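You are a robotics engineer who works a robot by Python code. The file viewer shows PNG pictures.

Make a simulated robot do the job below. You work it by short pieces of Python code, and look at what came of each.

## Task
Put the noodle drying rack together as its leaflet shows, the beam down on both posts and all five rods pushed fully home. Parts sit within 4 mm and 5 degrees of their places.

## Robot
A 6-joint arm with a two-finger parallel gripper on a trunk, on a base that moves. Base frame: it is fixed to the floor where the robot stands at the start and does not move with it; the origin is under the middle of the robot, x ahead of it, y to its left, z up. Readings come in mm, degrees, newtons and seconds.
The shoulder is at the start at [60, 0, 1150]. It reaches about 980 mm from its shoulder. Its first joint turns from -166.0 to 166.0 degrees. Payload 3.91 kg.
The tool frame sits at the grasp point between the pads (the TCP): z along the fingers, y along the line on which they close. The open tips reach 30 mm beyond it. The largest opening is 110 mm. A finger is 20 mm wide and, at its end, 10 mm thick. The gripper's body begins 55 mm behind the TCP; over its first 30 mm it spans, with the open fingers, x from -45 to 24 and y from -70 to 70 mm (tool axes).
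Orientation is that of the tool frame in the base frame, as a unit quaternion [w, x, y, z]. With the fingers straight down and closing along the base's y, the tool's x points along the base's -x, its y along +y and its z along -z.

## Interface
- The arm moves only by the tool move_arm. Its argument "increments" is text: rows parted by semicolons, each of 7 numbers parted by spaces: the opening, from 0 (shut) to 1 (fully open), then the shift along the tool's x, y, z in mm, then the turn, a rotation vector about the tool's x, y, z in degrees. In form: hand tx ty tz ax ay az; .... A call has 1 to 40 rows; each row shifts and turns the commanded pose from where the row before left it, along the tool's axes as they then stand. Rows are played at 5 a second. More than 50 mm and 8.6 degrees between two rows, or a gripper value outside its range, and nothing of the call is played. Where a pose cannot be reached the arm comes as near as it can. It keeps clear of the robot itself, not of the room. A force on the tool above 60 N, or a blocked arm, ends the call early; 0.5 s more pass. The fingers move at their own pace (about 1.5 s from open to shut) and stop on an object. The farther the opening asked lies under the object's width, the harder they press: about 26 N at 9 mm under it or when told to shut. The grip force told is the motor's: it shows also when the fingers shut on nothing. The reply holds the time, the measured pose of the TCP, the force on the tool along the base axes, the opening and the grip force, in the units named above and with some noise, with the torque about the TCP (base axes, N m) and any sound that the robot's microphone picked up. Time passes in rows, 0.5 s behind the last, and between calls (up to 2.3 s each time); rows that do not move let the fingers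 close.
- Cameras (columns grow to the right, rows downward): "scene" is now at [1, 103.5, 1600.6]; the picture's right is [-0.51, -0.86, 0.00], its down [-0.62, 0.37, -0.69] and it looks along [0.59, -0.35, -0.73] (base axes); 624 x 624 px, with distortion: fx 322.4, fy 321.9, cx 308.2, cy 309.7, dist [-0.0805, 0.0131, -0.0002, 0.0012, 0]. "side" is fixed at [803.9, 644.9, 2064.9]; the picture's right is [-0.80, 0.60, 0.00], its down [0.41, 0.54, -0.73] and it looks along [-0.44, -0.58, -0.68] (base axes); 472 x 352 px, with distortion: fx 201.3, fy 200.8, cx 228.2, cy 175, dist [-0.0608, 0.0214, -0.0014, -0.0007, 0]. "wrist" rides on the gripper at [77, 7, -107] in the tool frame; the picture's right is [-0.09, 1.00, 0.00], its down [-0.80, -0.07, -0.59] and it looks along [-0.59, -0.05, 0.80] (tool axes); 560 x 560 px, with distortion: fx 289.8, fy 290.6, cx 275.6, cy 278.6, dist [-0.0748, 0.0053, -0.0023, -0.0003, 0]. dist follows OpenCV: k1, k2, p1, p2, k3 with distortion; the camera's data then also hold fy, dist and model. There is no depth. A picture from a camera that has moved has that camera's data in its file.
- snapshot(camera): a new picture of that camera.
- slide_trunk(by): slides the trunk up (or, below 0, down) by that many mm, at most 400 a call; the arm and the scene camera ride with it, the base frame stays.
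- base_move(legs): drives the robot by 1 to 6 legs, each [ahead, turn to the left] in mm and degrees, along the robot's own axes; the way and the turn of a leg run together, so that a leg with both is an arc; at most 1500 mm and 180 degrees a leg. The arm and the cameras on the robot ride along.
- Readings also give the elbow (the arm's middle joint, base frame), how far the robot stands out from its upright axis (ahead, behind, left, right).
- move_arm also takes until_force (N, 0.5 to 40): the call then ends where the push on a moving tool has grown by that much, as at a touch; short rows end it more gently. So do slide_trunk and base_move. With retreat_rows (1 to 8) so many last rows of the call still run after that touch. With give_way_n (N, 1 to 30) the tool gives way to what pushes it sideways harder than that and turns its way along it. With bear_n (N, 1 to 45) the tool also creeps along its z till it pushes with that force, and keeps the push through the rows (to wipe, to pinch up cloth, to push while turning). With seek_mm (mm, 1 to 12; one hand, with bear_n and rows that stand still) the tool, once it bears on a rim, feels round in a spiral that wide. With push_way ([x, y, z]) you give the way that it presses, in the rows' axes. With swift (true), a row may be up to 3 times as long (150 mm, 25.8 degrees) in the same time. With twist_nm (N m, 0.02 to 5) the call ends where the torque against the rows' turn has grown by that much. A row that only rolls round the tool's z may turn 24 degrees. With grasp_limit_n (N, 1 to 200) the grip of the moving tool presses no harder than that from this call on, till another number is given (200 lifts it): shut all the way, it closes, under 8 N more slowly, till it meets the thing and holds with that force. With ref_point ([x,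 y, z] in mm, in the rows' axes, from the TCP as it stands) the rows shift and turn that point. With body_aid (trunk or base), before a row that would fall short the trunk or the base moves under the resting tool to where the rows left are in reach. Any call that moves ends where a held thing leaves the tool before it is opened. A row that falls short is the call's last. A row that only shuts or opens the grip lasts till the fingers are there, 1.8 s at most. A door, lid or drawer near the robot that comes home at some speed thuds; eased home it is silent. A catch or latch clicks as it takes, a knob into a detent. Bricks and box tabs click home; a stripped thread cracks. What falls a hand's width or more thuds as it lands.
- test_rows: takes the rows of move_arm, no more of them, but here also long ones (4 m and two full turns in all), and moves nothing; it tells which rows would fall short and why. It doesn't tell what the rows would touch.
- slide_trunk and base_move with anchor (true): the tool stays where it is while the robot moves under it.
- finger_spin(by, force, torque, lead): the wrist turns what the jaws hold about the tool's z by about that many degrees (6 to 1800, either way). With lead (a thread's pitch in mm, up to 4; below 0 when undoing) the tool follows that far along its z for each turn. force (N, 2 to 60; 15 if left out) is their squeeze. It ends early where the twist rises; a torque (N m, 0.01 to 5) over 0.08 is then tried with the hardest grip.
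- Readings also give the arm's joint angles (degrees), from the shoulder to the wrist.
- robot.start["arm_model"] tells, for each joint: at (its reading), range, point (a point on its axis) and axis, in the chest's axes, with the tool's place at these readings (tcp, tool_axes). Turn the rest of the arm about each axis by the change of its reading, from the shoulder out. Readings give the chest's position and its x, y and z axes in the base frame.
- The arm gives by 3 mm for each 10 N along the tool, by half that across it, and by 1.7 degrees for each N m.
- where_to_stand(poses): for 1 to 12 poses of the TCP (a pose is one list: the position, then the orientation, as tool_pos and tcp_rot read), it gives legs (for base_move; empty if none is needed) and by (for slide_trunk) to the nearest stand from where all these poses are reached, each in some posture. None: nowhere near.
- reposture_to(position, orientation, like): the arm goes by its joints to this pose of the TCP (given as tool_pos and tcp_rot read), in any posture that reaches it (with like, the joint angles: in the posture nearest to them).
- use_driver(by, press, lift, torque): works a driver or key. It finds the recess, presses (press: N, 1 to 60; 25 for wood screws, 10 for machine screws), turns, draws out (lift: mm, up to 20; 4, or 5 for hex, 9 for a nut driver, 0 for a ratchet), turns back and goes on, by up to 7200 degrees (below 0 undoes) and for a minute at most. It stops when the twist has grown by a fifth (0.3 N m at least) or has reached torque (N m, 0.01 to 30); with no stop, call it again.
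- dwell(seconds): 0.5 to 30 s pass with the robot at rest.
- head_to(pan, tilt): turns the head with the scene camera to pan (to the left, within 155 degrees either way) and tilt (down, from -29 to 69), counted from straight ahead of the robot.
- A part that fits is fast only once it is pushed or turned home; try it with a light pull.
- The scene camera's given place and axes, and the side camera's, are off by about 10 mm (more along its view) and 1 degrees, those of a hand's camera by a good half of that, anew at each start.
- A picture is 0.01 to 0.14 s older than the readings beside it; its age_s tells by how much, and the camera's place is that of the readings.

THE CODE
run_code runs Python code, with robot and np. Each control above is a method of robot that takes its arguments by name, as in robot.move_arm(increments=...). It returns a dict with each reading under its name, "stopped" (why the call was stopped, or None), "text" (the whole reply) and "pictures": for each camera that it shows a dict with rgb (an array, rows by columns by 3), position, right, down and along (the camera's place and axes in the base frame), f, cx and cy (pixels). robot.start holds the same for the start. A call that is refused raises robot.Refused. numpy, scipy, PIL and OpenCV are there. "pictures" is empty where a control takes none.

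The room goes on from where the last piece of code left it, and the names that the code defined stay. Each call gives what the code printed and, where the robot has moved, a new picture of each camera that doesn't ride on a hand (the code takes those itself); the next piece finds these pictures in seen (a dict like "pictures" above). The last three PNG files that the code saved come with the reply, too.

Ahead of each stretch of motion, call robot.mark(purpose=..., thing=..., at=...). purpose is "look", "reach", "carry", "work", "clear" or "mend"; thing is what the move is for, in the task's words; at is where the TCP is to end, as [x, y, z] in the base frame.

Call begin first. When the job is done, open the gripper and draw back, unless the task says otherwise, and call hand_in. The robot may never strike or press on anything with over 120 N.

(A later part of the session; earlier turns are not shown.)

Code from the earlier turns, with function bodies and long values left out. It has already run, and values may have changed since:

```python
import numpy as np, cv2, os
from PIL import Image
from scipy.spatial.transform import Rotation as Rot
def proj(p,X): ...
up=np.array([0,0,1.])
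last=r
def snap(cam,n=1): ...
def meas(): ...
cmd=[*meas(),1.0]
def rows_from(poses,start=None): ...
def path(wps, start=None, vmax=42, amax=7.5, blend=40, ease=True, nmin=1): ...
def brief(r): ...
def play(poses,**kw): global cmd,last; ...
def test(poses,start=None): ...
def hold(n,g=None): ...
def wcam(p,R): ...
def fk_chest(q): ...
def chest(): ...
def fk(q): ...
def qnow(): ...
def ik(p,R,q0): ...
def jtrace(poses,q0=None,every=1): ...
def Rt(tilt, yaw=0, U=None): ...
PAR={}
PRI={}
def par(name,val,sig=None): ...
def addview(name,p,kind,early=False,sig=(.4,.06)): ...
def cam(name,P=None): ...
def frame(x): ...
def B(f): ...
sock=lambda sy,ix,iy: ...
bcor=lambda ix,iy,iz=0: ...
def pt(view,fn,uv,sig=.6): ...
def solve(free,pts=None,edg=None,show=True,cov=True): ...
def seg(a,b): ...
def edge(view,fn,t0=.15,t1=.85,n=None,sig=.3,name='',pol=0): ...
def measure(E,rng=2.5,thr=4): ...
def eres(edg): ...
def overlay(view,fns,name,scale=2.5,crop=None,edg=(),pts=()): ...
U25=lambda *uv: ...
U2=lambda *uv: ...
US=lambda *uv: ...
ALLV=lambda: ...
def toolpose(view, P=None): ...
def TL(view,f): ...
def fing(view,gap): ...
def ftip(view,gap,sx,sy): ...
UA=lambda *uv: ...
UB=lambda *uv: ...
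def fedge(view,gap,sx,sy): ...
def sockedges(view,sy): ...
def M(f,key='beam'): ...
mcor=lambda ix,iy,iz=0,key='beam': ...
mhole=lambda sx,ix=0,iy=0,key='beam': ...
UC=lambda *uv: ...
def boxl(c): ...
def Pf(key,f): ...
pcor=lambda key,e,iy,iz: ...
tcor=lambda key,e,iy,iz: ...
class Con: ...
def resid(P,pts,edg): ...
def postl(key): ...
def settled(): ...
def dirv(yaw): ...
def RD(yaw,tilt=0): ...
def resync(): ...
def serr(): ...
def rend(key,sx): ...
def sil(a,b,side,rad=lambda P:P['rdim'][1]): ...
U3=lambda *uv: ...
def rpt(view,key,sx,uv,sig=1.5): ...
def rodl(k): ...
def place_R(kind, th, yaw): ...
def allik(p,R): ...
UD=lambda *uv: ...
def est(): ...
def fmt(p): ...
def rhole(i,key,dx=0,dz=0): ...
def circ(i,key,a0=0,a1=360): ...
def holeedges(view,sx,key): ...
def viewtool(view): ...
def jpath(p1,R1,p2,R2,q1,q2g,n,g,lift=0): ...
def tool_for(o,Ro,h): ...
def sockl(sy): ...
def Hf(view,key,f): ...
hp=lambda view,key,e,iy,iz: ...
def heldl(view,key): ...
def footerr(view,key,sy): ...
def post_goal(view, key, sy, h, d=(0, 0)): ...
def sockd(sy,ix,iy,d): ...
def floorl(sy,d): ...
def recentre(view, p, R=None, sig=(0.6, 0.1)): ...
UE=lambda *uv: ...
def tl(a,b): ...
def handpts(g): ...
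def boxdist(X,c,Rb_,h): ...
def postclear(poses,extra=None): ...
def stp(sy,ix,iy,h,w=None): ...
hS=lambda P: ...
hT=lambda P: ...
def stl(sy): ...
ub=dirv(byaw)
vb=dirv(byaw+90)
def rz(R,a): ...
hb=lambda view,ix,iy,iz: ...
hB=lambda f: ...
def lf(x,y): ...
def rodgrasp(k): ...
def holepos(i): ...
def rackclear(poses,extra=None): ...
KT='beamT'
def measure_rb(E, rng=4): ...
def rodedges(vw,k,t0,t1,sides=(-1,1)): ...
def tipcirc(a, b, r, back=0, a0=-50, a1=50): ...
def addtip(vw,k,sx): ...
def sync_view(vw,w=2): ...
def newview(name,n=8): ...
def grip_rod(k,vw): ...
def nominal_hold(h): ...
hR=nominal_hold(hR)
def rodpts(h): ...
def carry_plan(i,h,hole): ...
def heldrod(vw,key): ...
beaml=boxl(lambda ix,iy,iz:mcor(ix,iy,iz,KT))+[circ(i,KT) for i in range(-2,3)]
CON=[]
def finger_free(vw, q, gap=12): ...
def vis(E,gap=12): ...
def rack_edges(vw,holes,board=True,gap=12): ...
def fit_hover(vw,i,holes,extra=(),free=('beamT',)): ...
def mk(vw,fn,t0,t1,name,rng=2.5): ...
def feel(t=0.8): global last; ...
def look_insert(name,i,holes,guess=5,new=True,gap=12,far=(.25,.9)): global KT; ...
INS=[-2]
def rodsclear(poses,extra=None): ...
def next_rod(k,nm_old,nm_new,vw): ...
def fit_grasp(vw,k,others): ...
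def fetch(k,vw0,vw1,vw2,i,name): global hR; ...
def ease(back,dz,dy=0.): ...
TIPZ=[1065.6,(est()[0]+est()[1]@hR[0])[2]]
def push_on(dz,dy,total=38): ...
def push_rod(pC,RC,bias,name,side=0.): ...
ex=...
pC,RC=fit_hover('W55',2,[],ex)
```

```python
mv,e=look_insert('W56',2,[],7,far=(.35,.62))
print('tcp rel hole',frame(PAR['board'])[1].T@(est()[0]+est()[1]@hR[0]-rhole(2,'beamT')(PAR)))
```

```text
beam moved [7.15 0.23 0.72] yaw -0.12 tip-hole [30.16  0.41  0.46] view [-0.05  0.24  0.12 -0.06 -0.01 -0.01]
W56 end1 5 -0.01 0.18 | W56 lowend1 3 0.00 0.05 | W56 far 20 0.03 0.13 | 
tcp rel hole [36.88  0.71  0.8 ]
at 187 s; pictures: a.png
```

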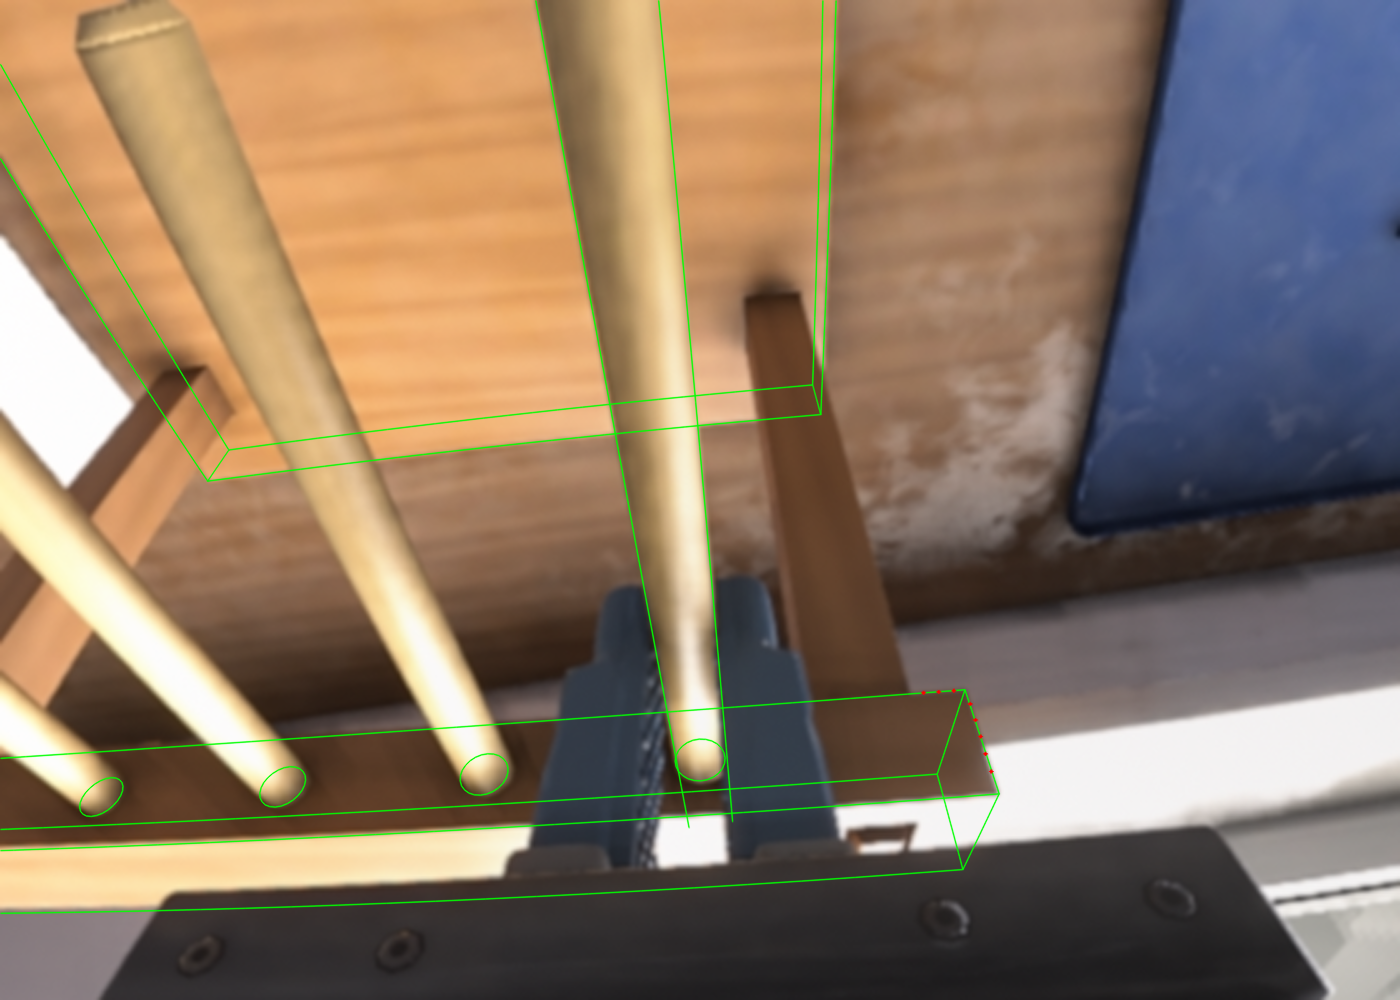

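```python
ease(6.9,-0.6)
mv,e=look_insert('W57',2,[],0.5,far=(.35,.62))
print('tcp rel hole',frame(PAR['board'])[1].T@(est()[0]+est()[1]@hR[0]-rhole(2,'beamT')(PAR)))
```

```text
t 188.1 pos [640.8, -420.4, 1081.5] F [0.2, 0.0, -1.7] T [0.01, 0.05, 0.0] gap 10.9 grip 26.1 J [12.2, 24.1, 0.0, 107.9, 3.6, 33.7, -11.6] stop None
   > mean force: [0.14, 0.2, -1.91]
   > joints allow a turn about the tool's z of: [180.0, -160.0]
   err [-0.24 -0.84  2.08] [-0.1   0.02  0.03]
settled [ 641.77 -419.71 1080.24] off [ 0.74 -0.15  0.82] [-0.08 -0.1  -0.1 ]
beam moved [3.05 0.6  0.13] yaw -0.23 tip-hole [28.06 -0.55  2.22] view [-0.14  0.44  0.25 -0.12 -0.01 -0.02]
W57 end1 5 -0.01 0.07 | W57 lowend1 3 0.01 0.00 | W57 far 20 0.05 0.11 | 
tcp rel hole [30.37  0.24  1.72]
at 188 s; pictures: scene, side, a.png
```

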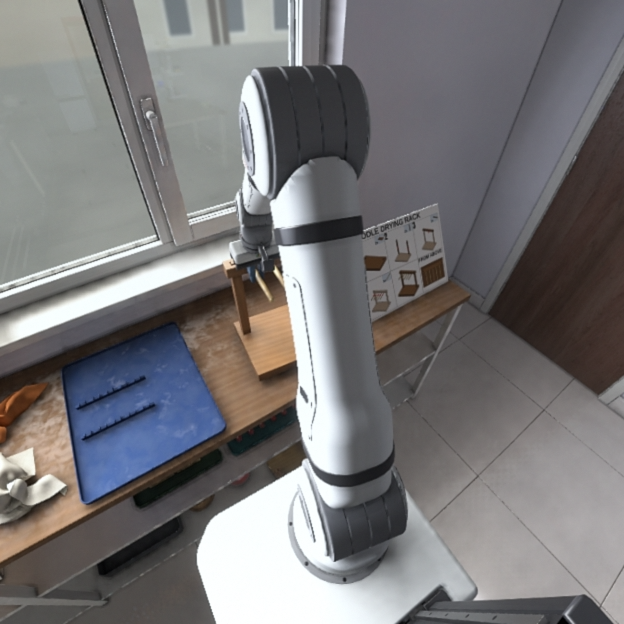

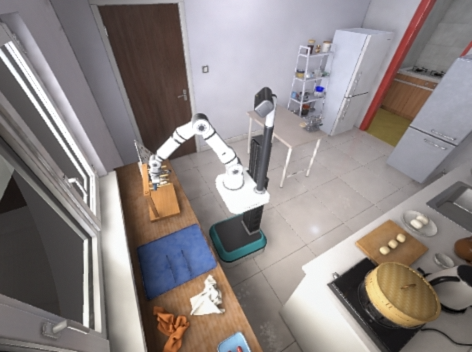

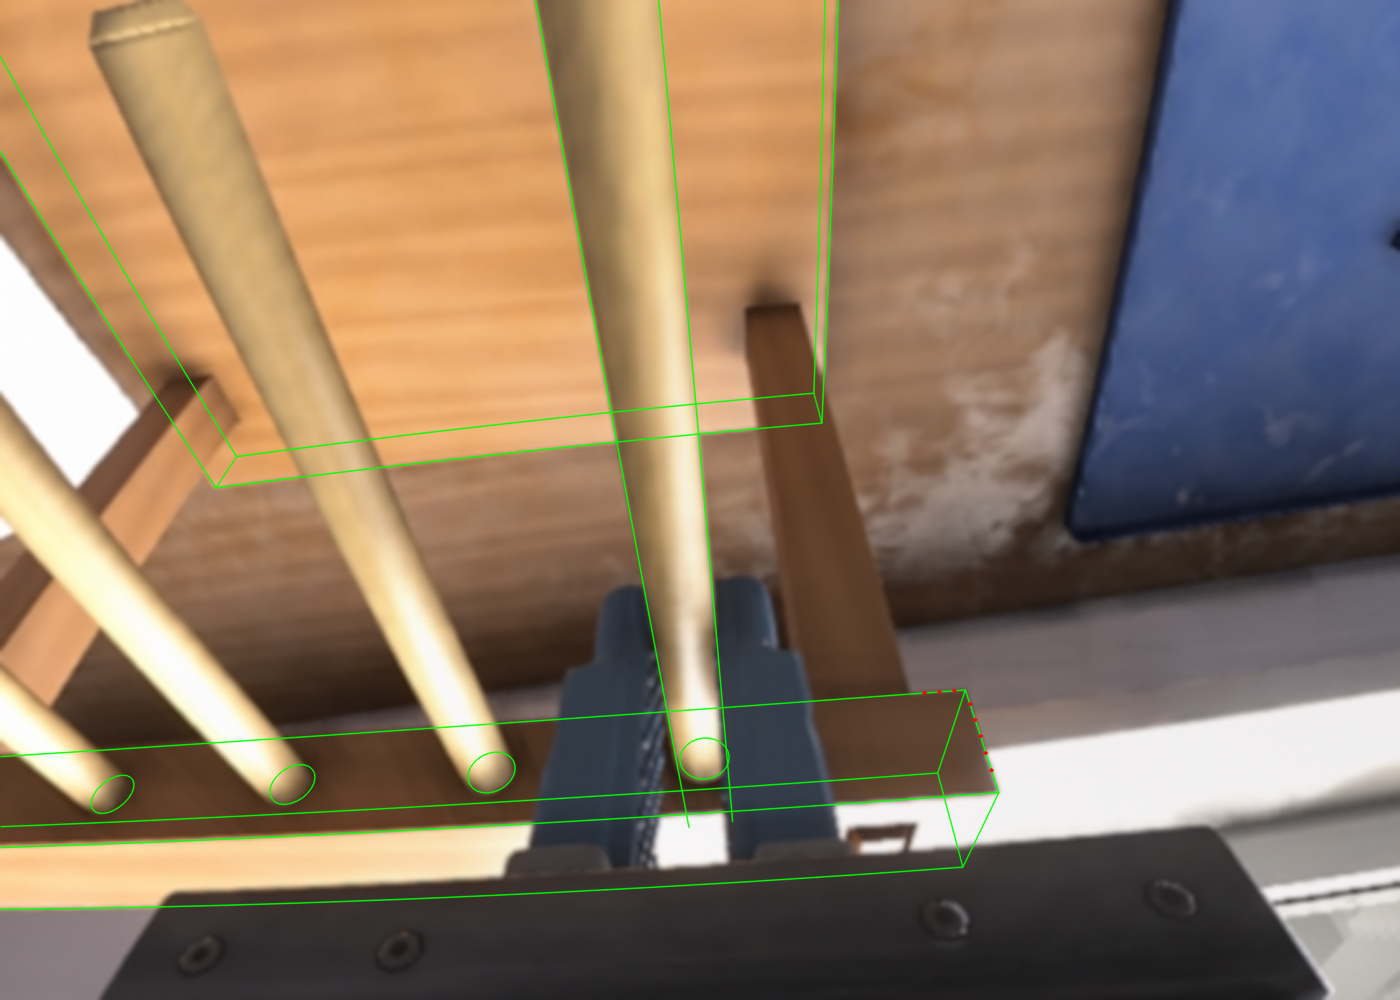

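```python
def crop(v,c,s):
    im=cam(v)['rgb'][c[1]:c[3],c[0]:c[2]];return cv2.resize(im,None,fx=s,fy=s,interpolation=cv2.INTER_CUBIC)
c=(150,255,430,345)
Image.fromarray(np.vstack([crop('W56',c,5),crop('W57',c,5),crop('W52',c,5)])).save('a.png')
# refit with the beam's height left free and the rod's axis as the tie
for name in('W56','W57'):
    PAR['v_'+name]=PRI['v_'+name][0].copy()
    b0=PAR['beamT'].copy();b0[:3]+=ub*3+up*1;par('beamM',b0,[8,8,3,1.])
    a,b=heldrod(name,'hr');Rb_=frame(PAR['board'])[1]
    CON.append(lambda P:(Rb_.T@(b(P)-rhole(2,'beamM')(P)))[1:]/.3)
    KT='beamM'
    try:
        for it in range(3):
            Es=rack_edges(name,[])
            if it==0:
                for E in Es:measure(E,5,4)
            E=edge(name,seg(bcor(1,-1),bcor(1,1)),.35,.62,name='far');measure(E,3,3)
            solve(['v_'+name,'beamM'],[],Es+[E],show=0)
        print(name,'moved',Rb_.T@(rhole(2,'beamM')(PAR)-rhole(2,'beamT')(PAR)),'tip-hole',Rb_.T@(b(PAR)-rhole(2,'beamM')(PAR)))
    finally: KT='beamT';CON.pop()
```

```text
W56 moved [6.6  0.27 1.05] tip-hole [30.71  0.45  0.17]
W57 moved [ 0.77 -0.14  2.22] tip-hole [30.37  0.42  0.19]
at 188 s; pictures: a.png
```

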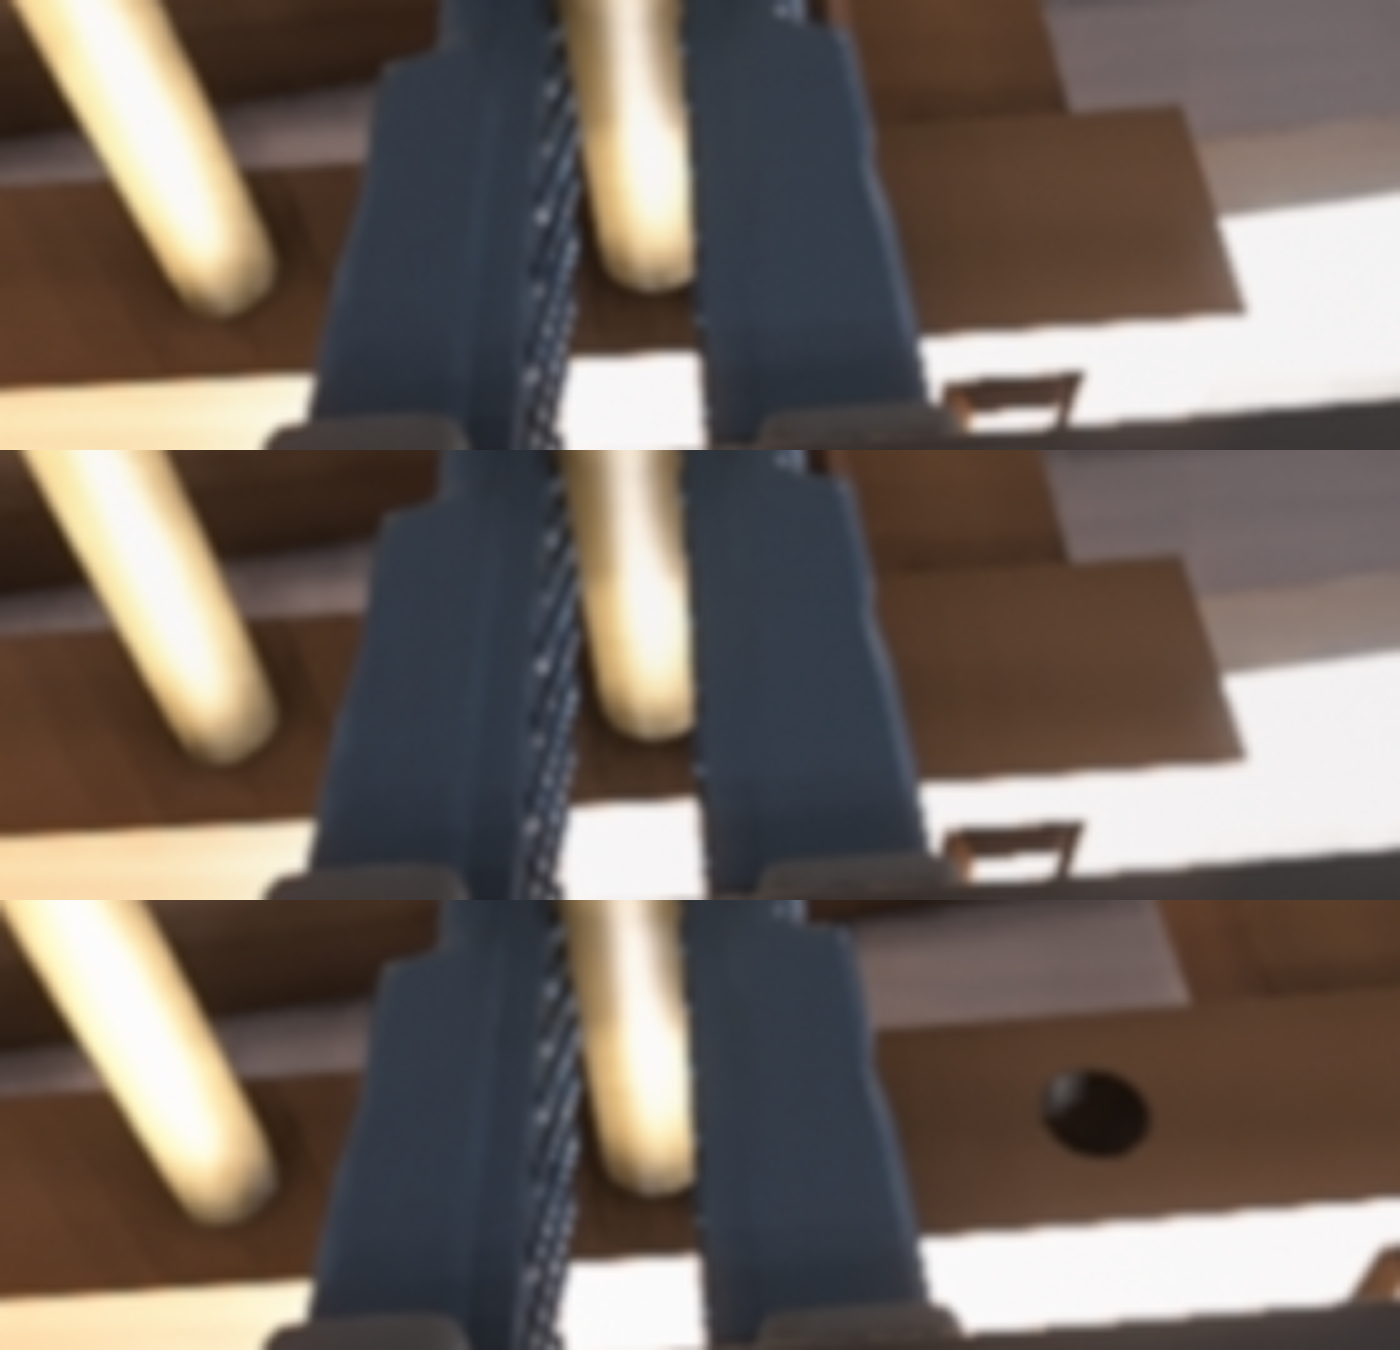

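```python
c0=cmd[0].copy();R0=cmd[1].copy()
robot.mark(purpose='work',thing='beam and fifth rod',at=fmt(c0-up*1.6))
play([(c0-up*d-ub*.15*d,R0,0) for d in(.6,1.2,1.7,1.7,1.7,1.7)]);serr()
print('tcp rel hole',frame(PAR['board'])[1].T@(est()[0]+est()[1]@hR[0]-rhole(2,'beamT')(PAR)))
newview('W58')
def tie_fit(name):
    global KT
    PAR['v_'+name]=PRI['v_'+name][0].copy()
    b0=PAR['beamT'].copy();b0[:3]+=ub*1+up*.5;par('beamM',b0,[8,8,3,1.])
    a,b=heldrod(name,'hr');Rb_=frame(PAR['board'])[1]
    CON.append(lambda P:(Rb_.T@(b(P)-rhole(2,'beamM')(P)))[1:]/.3)
    KT='beamM'
    try:
        for it in range(3):
            Es=rack_edges(name,[])
            if it==0:
                for E in Es:measure(E,5,4)
            E=edge(name,seg(bcor(1,-1),bcor(1,1)),.35,.62,name='far');measure(E,3,3)
            solve(['v_'+name,'beamM'],[],Es+[E],show=0)
        print(name,'moved',Rb_.T@(rhole(2,'beamM')(PAR)-rhole(2,'beamT')(PAR)),'tip-hole',Rb_.T@(b(PAR)-rhole(2,'beamM')(PAR)))
    finally: KT='beamT';CON.pop()
tie_fit('W58')
```

```text
t 189.4 pos [640.4, -418.9, 1079.8] F [0.6, 0.3, 0.8] T [-0.06, -0.08, 0.02] gap 10.9 grip 26.3 J [12.2, 24.1, 0.0, 108.3, 3.7, 33.2, -11.6] stop None
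   > mean force: [-0.26, -0.1, 1.15]
   > joints allow a turn about the tool's z of: [180.0, -160.0]
   err [-0.39  0.6   2.08] [-0.17 -0.43  0.04]
settled [ 641.23 -419.09 1079.53] off [0.44 0.41 1.81] [-0.23 -0.4  -0.06]
tcp rel hole [29.73  1.17  0.98]
W58 moved [-0.06  0.43  1.2 ] tip-hole [30.3   0.77  0.24]
at 189 s; pictures: scene, side
```

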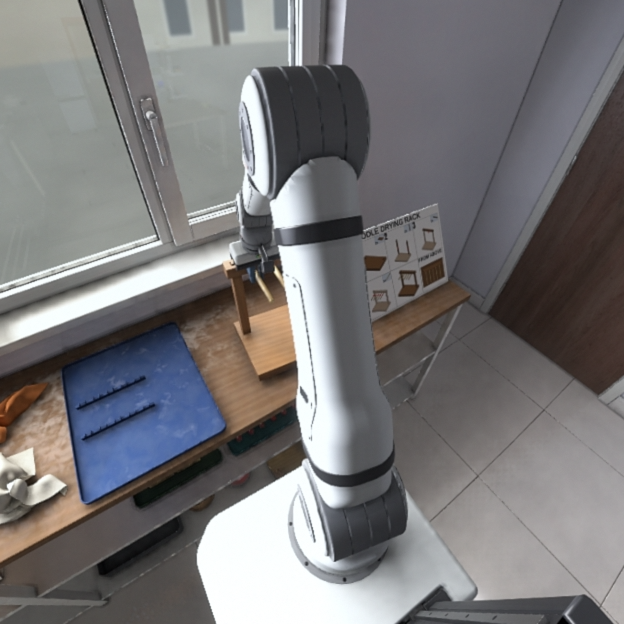

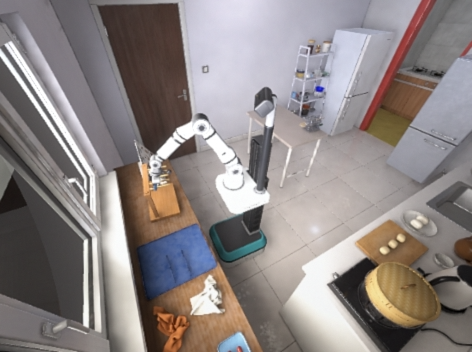

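```python
INS.append(2)
p0=(cmd[0]+est()[0])/2;R0=est()[1]
pE=p0+up*105-ub*120-vb*20
pp=path([(p0+up*46-ub*6,R0,.26),(p0+up*70-ub*45-vb*5,R0,.5),(pE,R0,1.)],start=(p0,R0,.26),blend=25,vmax=30)
print(len(pp),rackclear(pp),rodsclear(pp),[round(g,2) for _,_,g in pp])
c=dict(cam('W58'));c['position']=c['position']+(pE-p0)
for i in range(-2,3):print(i,proj(c,rhole(i,'beamT')(PAR))[0].round(0),proj(c,rhole(i,'beamT')(PAR)-ub*140)[0].round(0))
for sx in(-1,1):print(proj(c,mcor(sx,1,1,'beamT')(PAR))[0].round(0),proj(c,mcor(sx,-1,0,'beamT')(PAR))[0].round(0),proj(c,bcor(-1,sx)(PAR))[0].round(0),proj(c,bcor(1,sx)(PAR))[0].round(0))
print(test(pp))
```

```text
8 [ 23.  27.  47.  75. 103. 131. 152. 161.] [ 7. 10. 31. 44. 57. 69. 79. 85.] [0.26, 0.26, 0.33, 0.48, 0.64, 0.81, 0.94, 1.0]
-2 [127. 295.] [ 49. 199.]
-1 [169. 292.] [105. 191.]
0 [212. 289.] [166. 184.]
1 [256. 286.] [231. 177.]
2 [302. 282.] [298. 171.]
[ 82. 289.] [ 92. 325.] [88. 89.] [151. 212.]
[357. 268.] [358. 307.] [334.  56.] [327. 196.]
every row is in reach
None
at 189 s; pictures: scene, side
```

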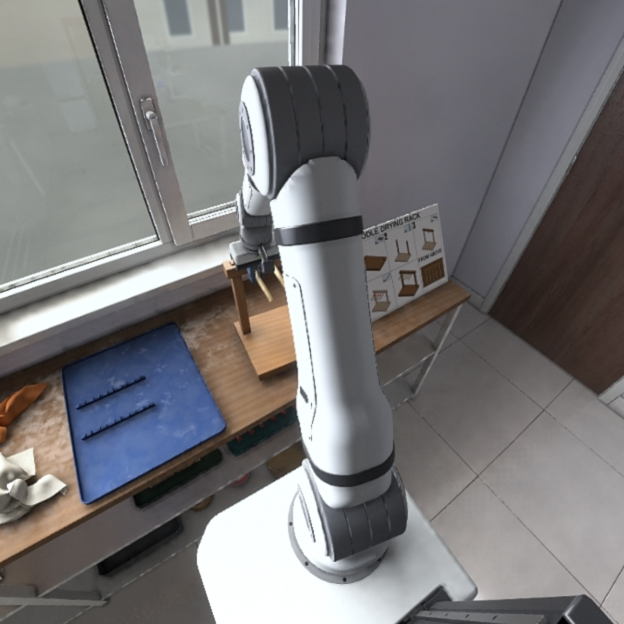

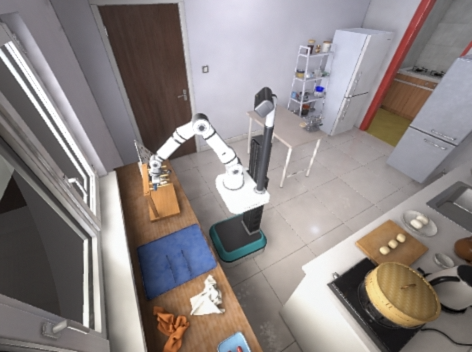

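```python
cmd[0],cmd[1]=p0.copy()*0+cmd[0],cmd[1]
robot.mark(purpose='clear',thing='fifth rod',at=fmt(pE))
play([(p0,R0,.26),(p0,R0,.26)]+pp+pp[-1:]*2);serr();newview('W59')
ls=[sil(lambda P,i=i:rhole(i,'beamT')(P)-ub*140,rhole(i,'beamT'),sd_) for i in INS for sd_ in(-1,1)]
overlay('W59',beaml+boxl(bcor)+ls,'a.png',3.5,(0,30,420,350))
Image.fromarray(crop('W59',(0,30,420,350),3.5)).save('b.png')
```

```text
t 191.9 pos [520.8, -408.2, 1182.4] F [-0.2, 0.3, 0.2] T [-0.02, 0.01, 0.0] gap 109.4 grip 0.0 J [18.4, 1.7, 0.0, 121.1, 5.8, 42.5, -18.7] stop None
   > mean force: [-0.22, -0.34, -0.01]
   > joints allow a turn about the tool's z of: [190.0, -150.0]
   err [ 0.96 -1.88 -1.29] [-0.08 -0.82  0.05]
settled [ 520.19 -407.15 1181.34] off [ 0.36 -0.83 -2.35] [ 0.05 -0.74 -0.1 ]
at 192 s; pictures: scene, side, a.png, b.png
```

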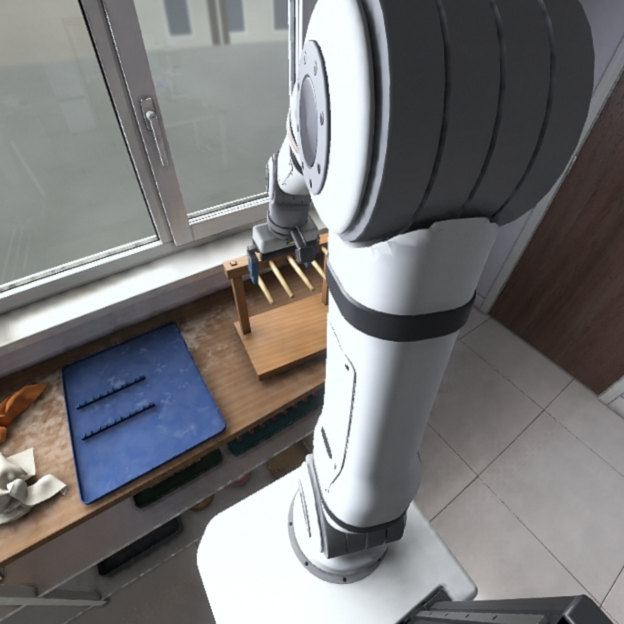

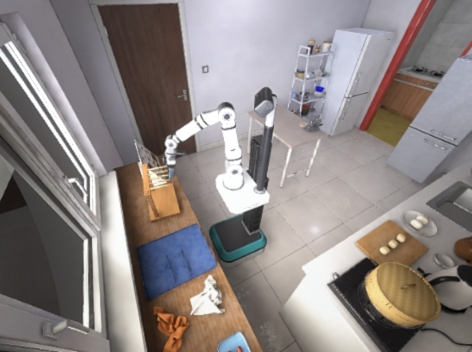

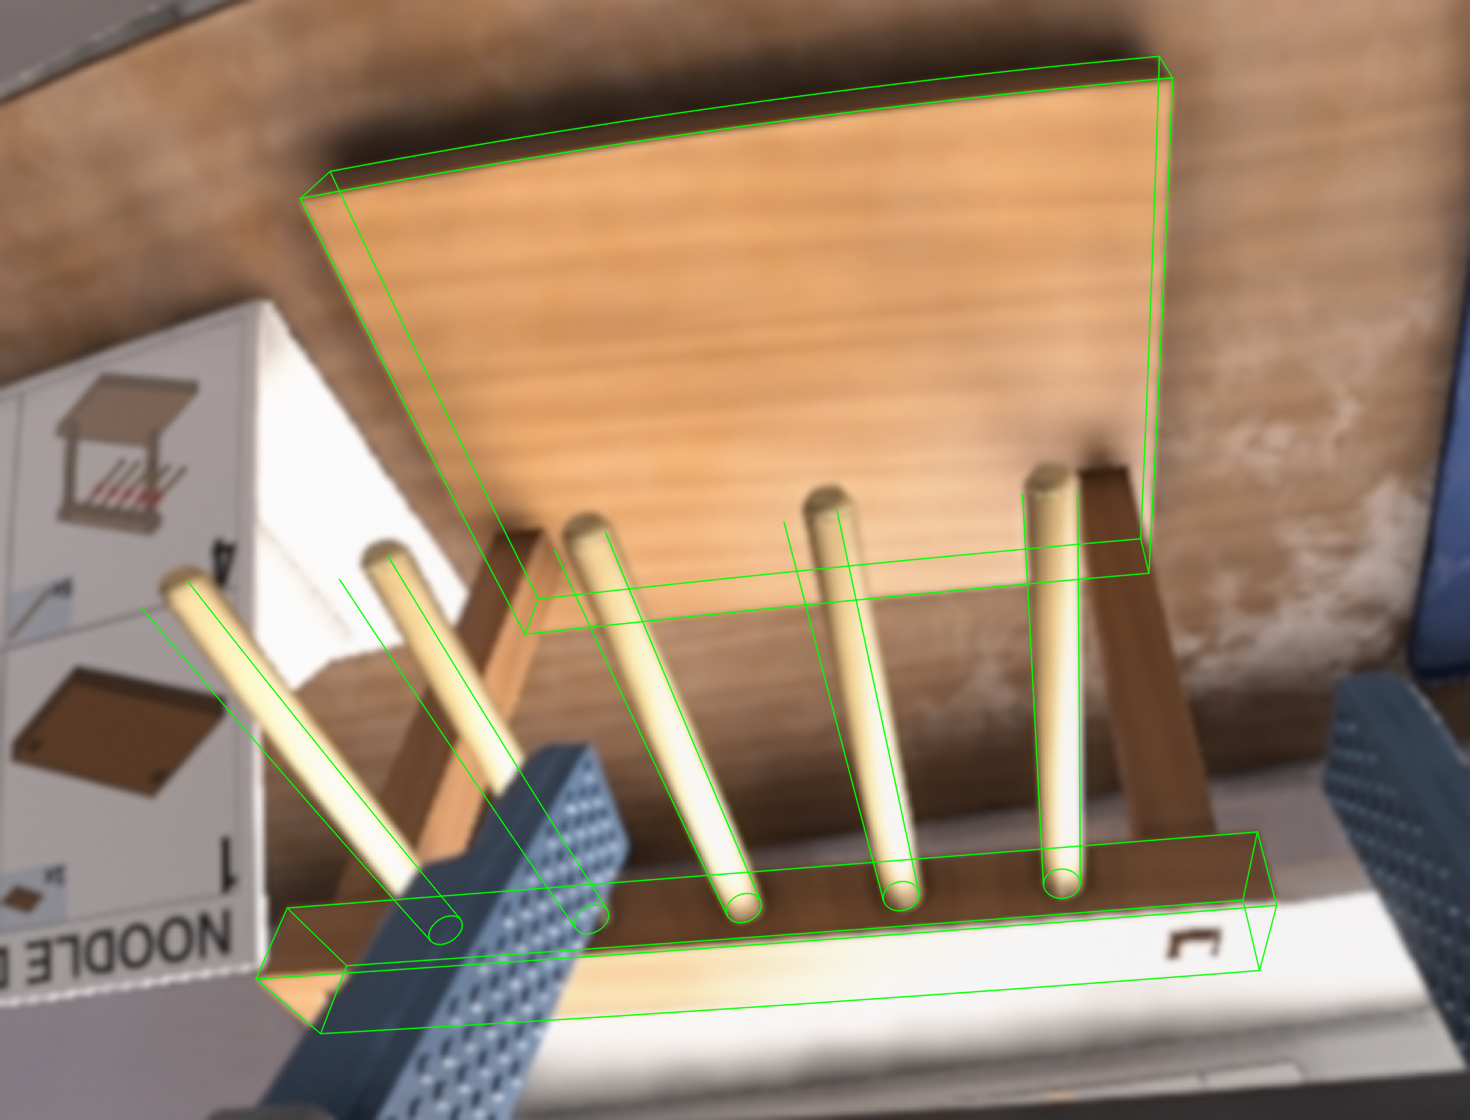

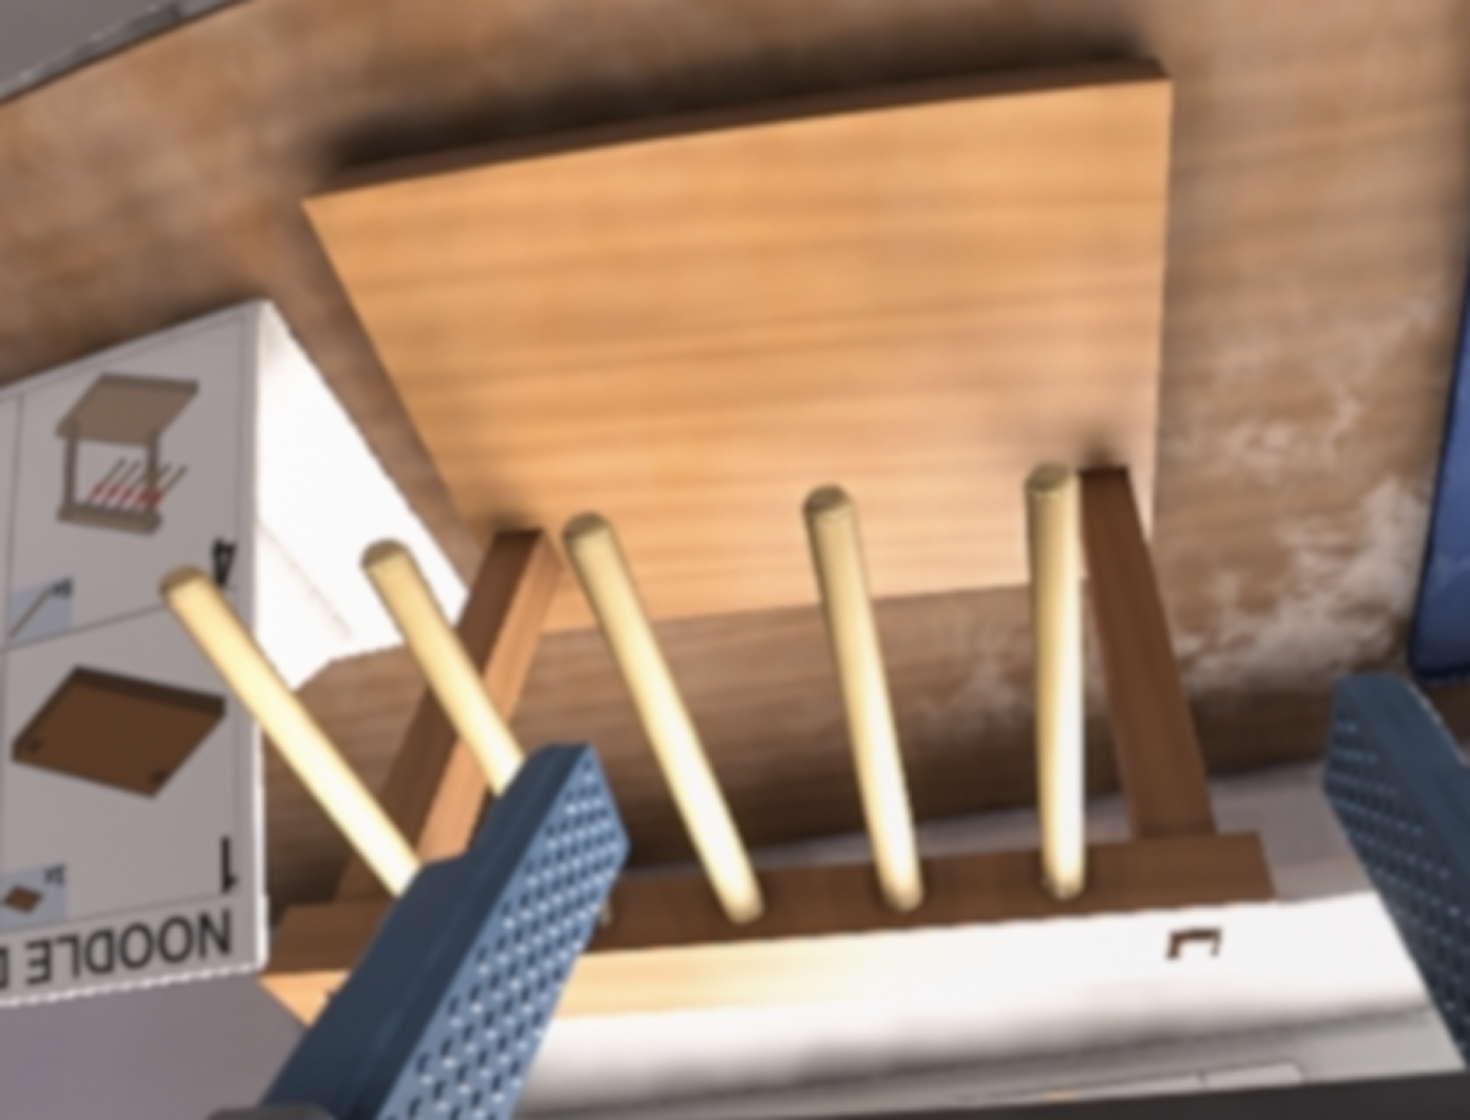

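```python
Sx=snap('scene',16);addview('S59',Sx,'scene')
vw='W59'
b0=PAR['beamT'].copy();par('beamM',b0,[5,5,3,1.])
def run():
    Es=[]
    def add(v,fn,t0,t1,name,rng=2.5,thr=3,**k):
        E=edge(v,fn,t0,t1,name=name,**k);measure(E,rng,thr)
        if len(E['t']):Es.append(E)
    add(vw,seg(bcor(-1,-1),bcor(-1,1)),.05,.95,'near',2)
    add(vw,seg(bcor(-1,1),bcor(1,1)),.05,.7,'L')
    add(vw,seg(bcor(-1,-1),bcor(1,-1)),.05,.6,'R')
    add(vw,seg(bcor(1,-1),bcor(1,1)),.25,.43,'far')
    add(vw,seg(bcor(1,-1),bcor(1,1)),.58,.78,'far')
    m=lambda *a:mcor(*a,'beamM')
    add(vw,seg(m(1,1,0),m(1,1,1)),.2,.85,'endL',n=5)
    add(vw,seg(m(1,1,1),m(-1,1,1)),.008,.03,'lowL',n=3)
    add(vw,seg(m(-1,1,1),m(1,1,1)),.008,.035,'lowR',n=3)
    add(vw,seg(m(-1,1,0),m(-1,1,1)),.3,.8,'endR',n=4)
    add(vw,seg(m(-1,1,1),m(1,1,1)),.70,.77,'low',n=6)
    return Es
for it in range(2):
    Eb=run();solve(['v_'+vw,'beamM'],[],Eb,show=2*it)
eres(Eb)
Rb_=frame(PAR['board'])[1]
print('beam vs board origin',Rb_.T@(PAR['beamM'][:3]-PAR['board'][:3]),'beamT',Rb_.T@(PAR['beamT'][:3]-PAR['board'][:3]),'sockets mid',Rb_.T@((sock(1,0,0)(PAR)+sock(-1,0,0)(PAR))/2-PAR['board'][:3]))
# rods: [stick-out, yaw, droop], pivot 15 mm inside the hole
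def rodpt(i,out):
    k='fr%d'%i
    def g(P):
        L,ya,dr=P[k];d=-ub+vb*np.tan(np.radians(ya))-up*np.tan(np.radians(dr));d/=np.linalg.norm(d)
        piv=rhole(i,'beamM')(P)+ub*15
        return piv+d*((L+15) if out else 15)
    return g
init={-2:(140,1,2.5),-1:(140,2.3,2.5),0:(140,.8,2.5),1:(140,1.7,2.5),2:(140,0,2.5)}
for i in INS:par('fr%d'%i,init[i],[6,4,4])
ls=[sil(rodpt(i,1),rodpt(i,0),s) for i in INS for s in(-1,1)]+[tipcirc(rodpt(i,0),rodpt(i,1),4.0,0,0,360) for i in INS]
overlay(vw,ls,'a.png',3.5,(0,130,420,350),edg=Eb)
overlay('SW53',ls,'b.png',10,(240,230,370,320))
overlay('S59',ls,'c.png',10,(240,230,370,320))
```

```text
rms 0.43
v_W59 [-0.44  0.46 -0.5  -0.08  0.05 -0.06] +- [0.5  0.49 0.41 0.06 0.06 0.07]
beamM [ 667.58 -535.7  1079.88   74.34] +- [0.82 0.38 0.7  0.13]
W59 near 20 -0.20 0.08 | W59 L 20 0.07 0.09 | W59 R 20 -0.09 0.08 | W59 far 10 0.18 0.07 | W59 far 12 0.14 0.05 | W59 endL 5 -0.00 0.10 | W59 lowL 3 -0.01 0.05 | W59 lowR 3 0.00 0.00 | W59 endR 2 0.04 0.80 | W59 low 6 -0.02 0.06 | 
beam vs board origin [ -1.2    0.14 265.52] beamT [ -0.23  -0.3  265.15] sockets mid [0. 0. 0.]
at 192 s; pictures: a.png, b.png, c.png
```

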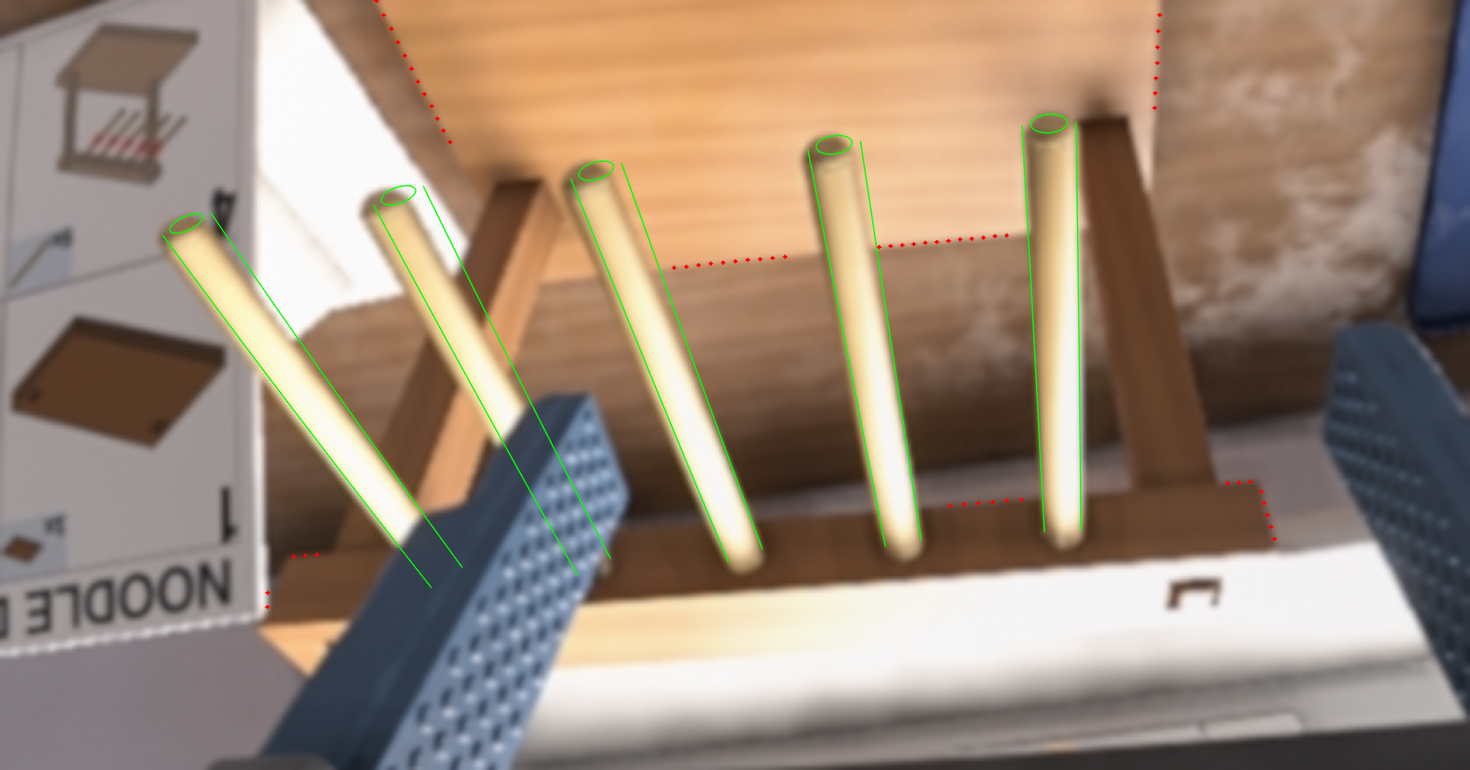

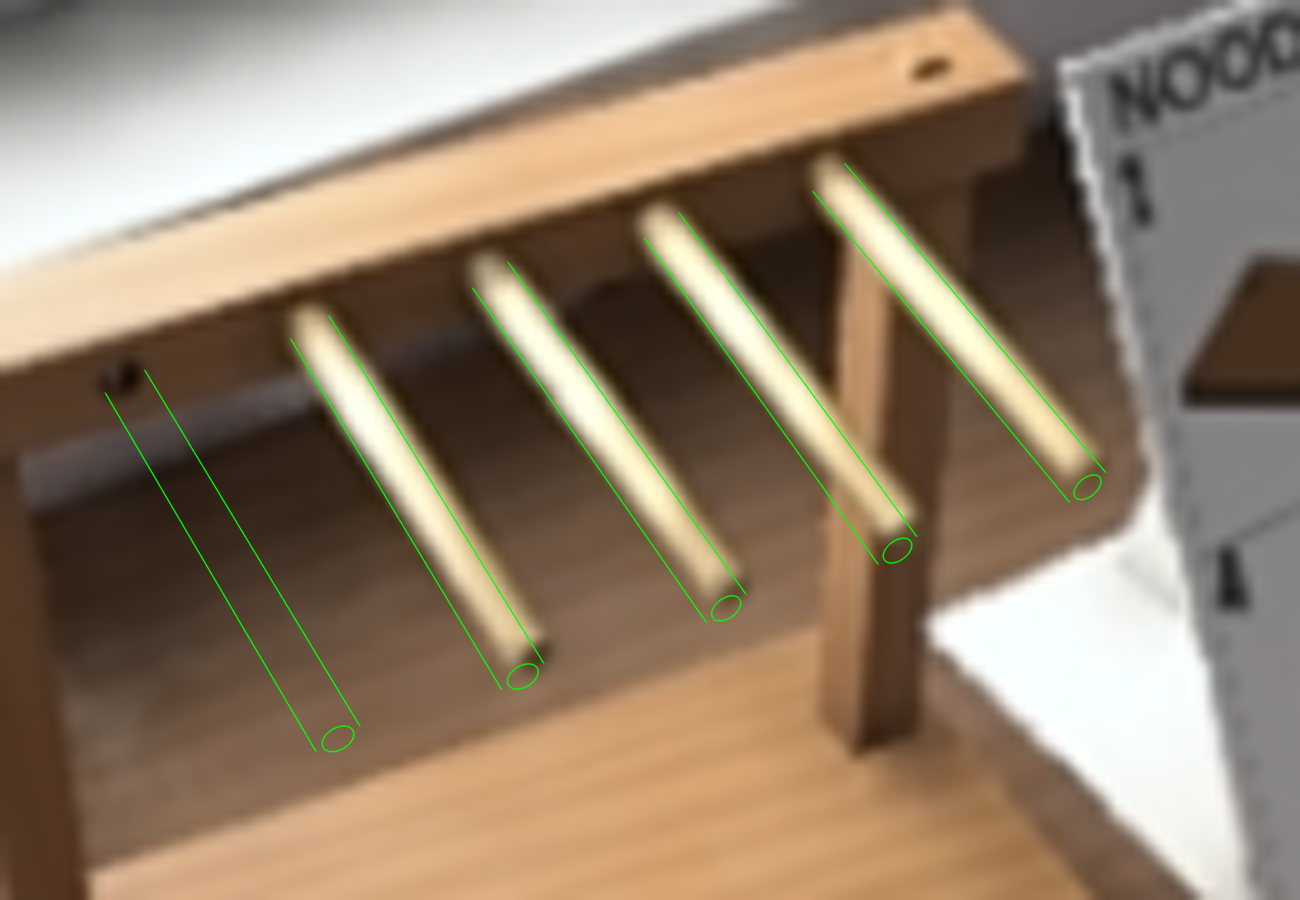

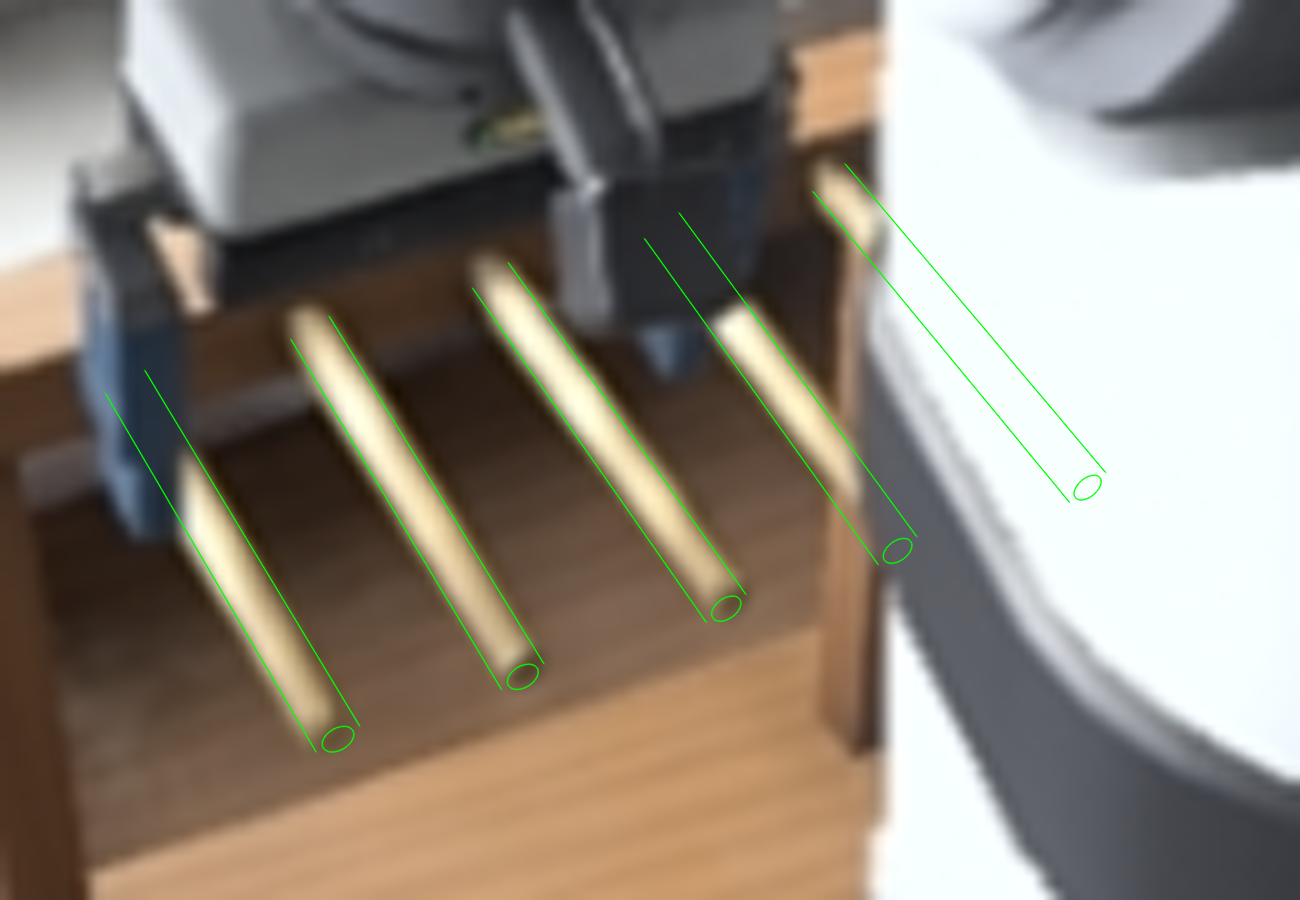

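```python
init={-2:(140,1.1,2.),-1:(140,1.9,2.),0:(140,.5,2.),1:(140,1.5,2.),2:(140,0,2.)}
for i in INS:par('fr%d'%i,init[i],[6,4,4])
for it in range(3):
    Es=[]
    def add(v,fn,t0,t1,name,rng=2.5,thr=4,**k):
        E=edge(v,fn,t0,t1,name=name,**k);measure(E,rng,thr)
        if len(E['t']):Es.append(E)
    for i in INS:
        a,b=rodpt(i,1),rodpt(i,0)
        for s in(-1,1):
            add('W59',sil(a,b,s),.04,.5,'r%d'%i,sig=.5)
            if i<2:add('SW53',sil(a,b,s),.1,.9,'s%d'%i,rng=1.5,sig=.5)
            if i>=0:add('S59',sil(a,b,s),.1,.6,'t%d'%i,rng=1.5,sig=.5)
        add('W59',tipcirc(b,a,4.0,0,150,210),0,1,'e%d'%i,n=4,sig=.3,rng=2)
    for v in('SW53',):
        m=lambda *a:mcor(*a,'beamM')
        add(v,seg(m(-1,1,0),m(1,1,0)),.05,.95,'btop',1.5)
        for sx in(-1,1):add(v,seg(m(sx,-1,0),m(sx,1,0)),.2,.8,'bend',1.5,n=4)
    solve(['v_SW53']+['fr%d'%i for i in INS],[],[E for E in Es if E['view']!='S59' or E['name']=='t2'],show=2*(it==2))
    PAR['v_S59']=PAR['v_SW53'].copy()
eres(Es)
ls=[sil(rodpt(i,1),rodpt(i,0),s) for i in INS for s in(-1,1)]+[tipcirc(rodpt(i,0),rodpt(i,1),4.0,0,0,360) for i in INS]
overlay('W59',ls,'a.png',5,(30,150,330,260),edg=Es)
overlay('SW53',ls,'b.png',10,(240,230,370,320))
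for i in INS:
    a,b=rodpt(i,1)(PAR),rodpt(i,0)(PAR);d=(a-b)/np.linalg.norm(a-b)
    mid=a-d*85;nom=rhole(i,'beamM')(PAR)-ub*55
    print(i,'angle %.1f'%np.degrees(np.arccos(-d@ub)),'middle off',Rb_.T@(mid-nom))
```

```text
rms 0.67
v_SW53 [-0.01 -0.02  0.07  0.01  0.01  0.04] +- [0.37 0.37 0.4  0.03 0.03 0.06]
fr-2 [136.42  -2.41   5.2 ] +- [1.73 1.51 1.62]
fr-1 [136.41  -1.11   4.96] +- [2.6  1.52 2.23]
fr0 [130.33  -4.66  12.07] +- [2.51 1.69 3.61]
fr1 [141.85   1.27   1.17] +- [1.98 0.25 1.32]
fr2 [138.9    0.45   3.44] +- [1.01 0.09 0.76]
W59 r-2 20 -0.59 0.84 | SW53 s-2 11 -0.02 0.18 | W59 r-2 20 0.40 0.53 | SW53 s-2 11 0.22 0.18 | W59 e-2 4 0.00 0.09 | W59 r-1 19 -0.35 0.53 | SW53 s-1 10 -0.18 0.41 | W59 r-1 20 0.37 0.66 | SW53 s-1 10 0.26 0.31 | W59 e-1 4 0.00 0.01 | W59 r0 20 -0.72 0.76 | SW53 s0 11 -0.58 0.45 | S59 t0 7 -0.42 0.22 | W59 r0 20 1.02 0.61 | SW53 s0 11 -0.34 0.15 | S59 t0 7 0.15 0.16 | W59 e0 4 0.01 0.06 | W59 r1 20 -0.62 0.85 | SW53 s1 10 -0.49 0.39 | S59 t1 7 0.23 0.10 | W59 r1 19 1.08 0.88 | SW53 s1 10 -0.18 0.13 | S59 t1 7 0.81 0.37 | W59 e1 4 -0.00 0.03 | W59 r2 20 0.06 0.41 | S59 t2 7 -0.31 0.19 | W59 r2 20 0.38 1.12 | S59 t2 7 0.31 0.29 | W59 e2 4 -0.00 0.22 | SW53 btop 20 0.03 0.07 | SW53 bend 4 -0.06 0.05 | SW53 bend 4 -0.49 0.04 | 
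-2 angle 5.7 middle off [ 3.91 -2.78 -6.02]
-1 angle 5.1 middle off [ 3.85 -1.28 -5.74]
0 angle 12.9 middle off [ 11.19  -4.8  -12.57]
1 angle 1.7 middle off [-1.82  1.59 -1.47]
2 angle 3.5 middle off [ 1.23  0.55 -4.14]
at 192 s; pictures: a.png, b.png
```

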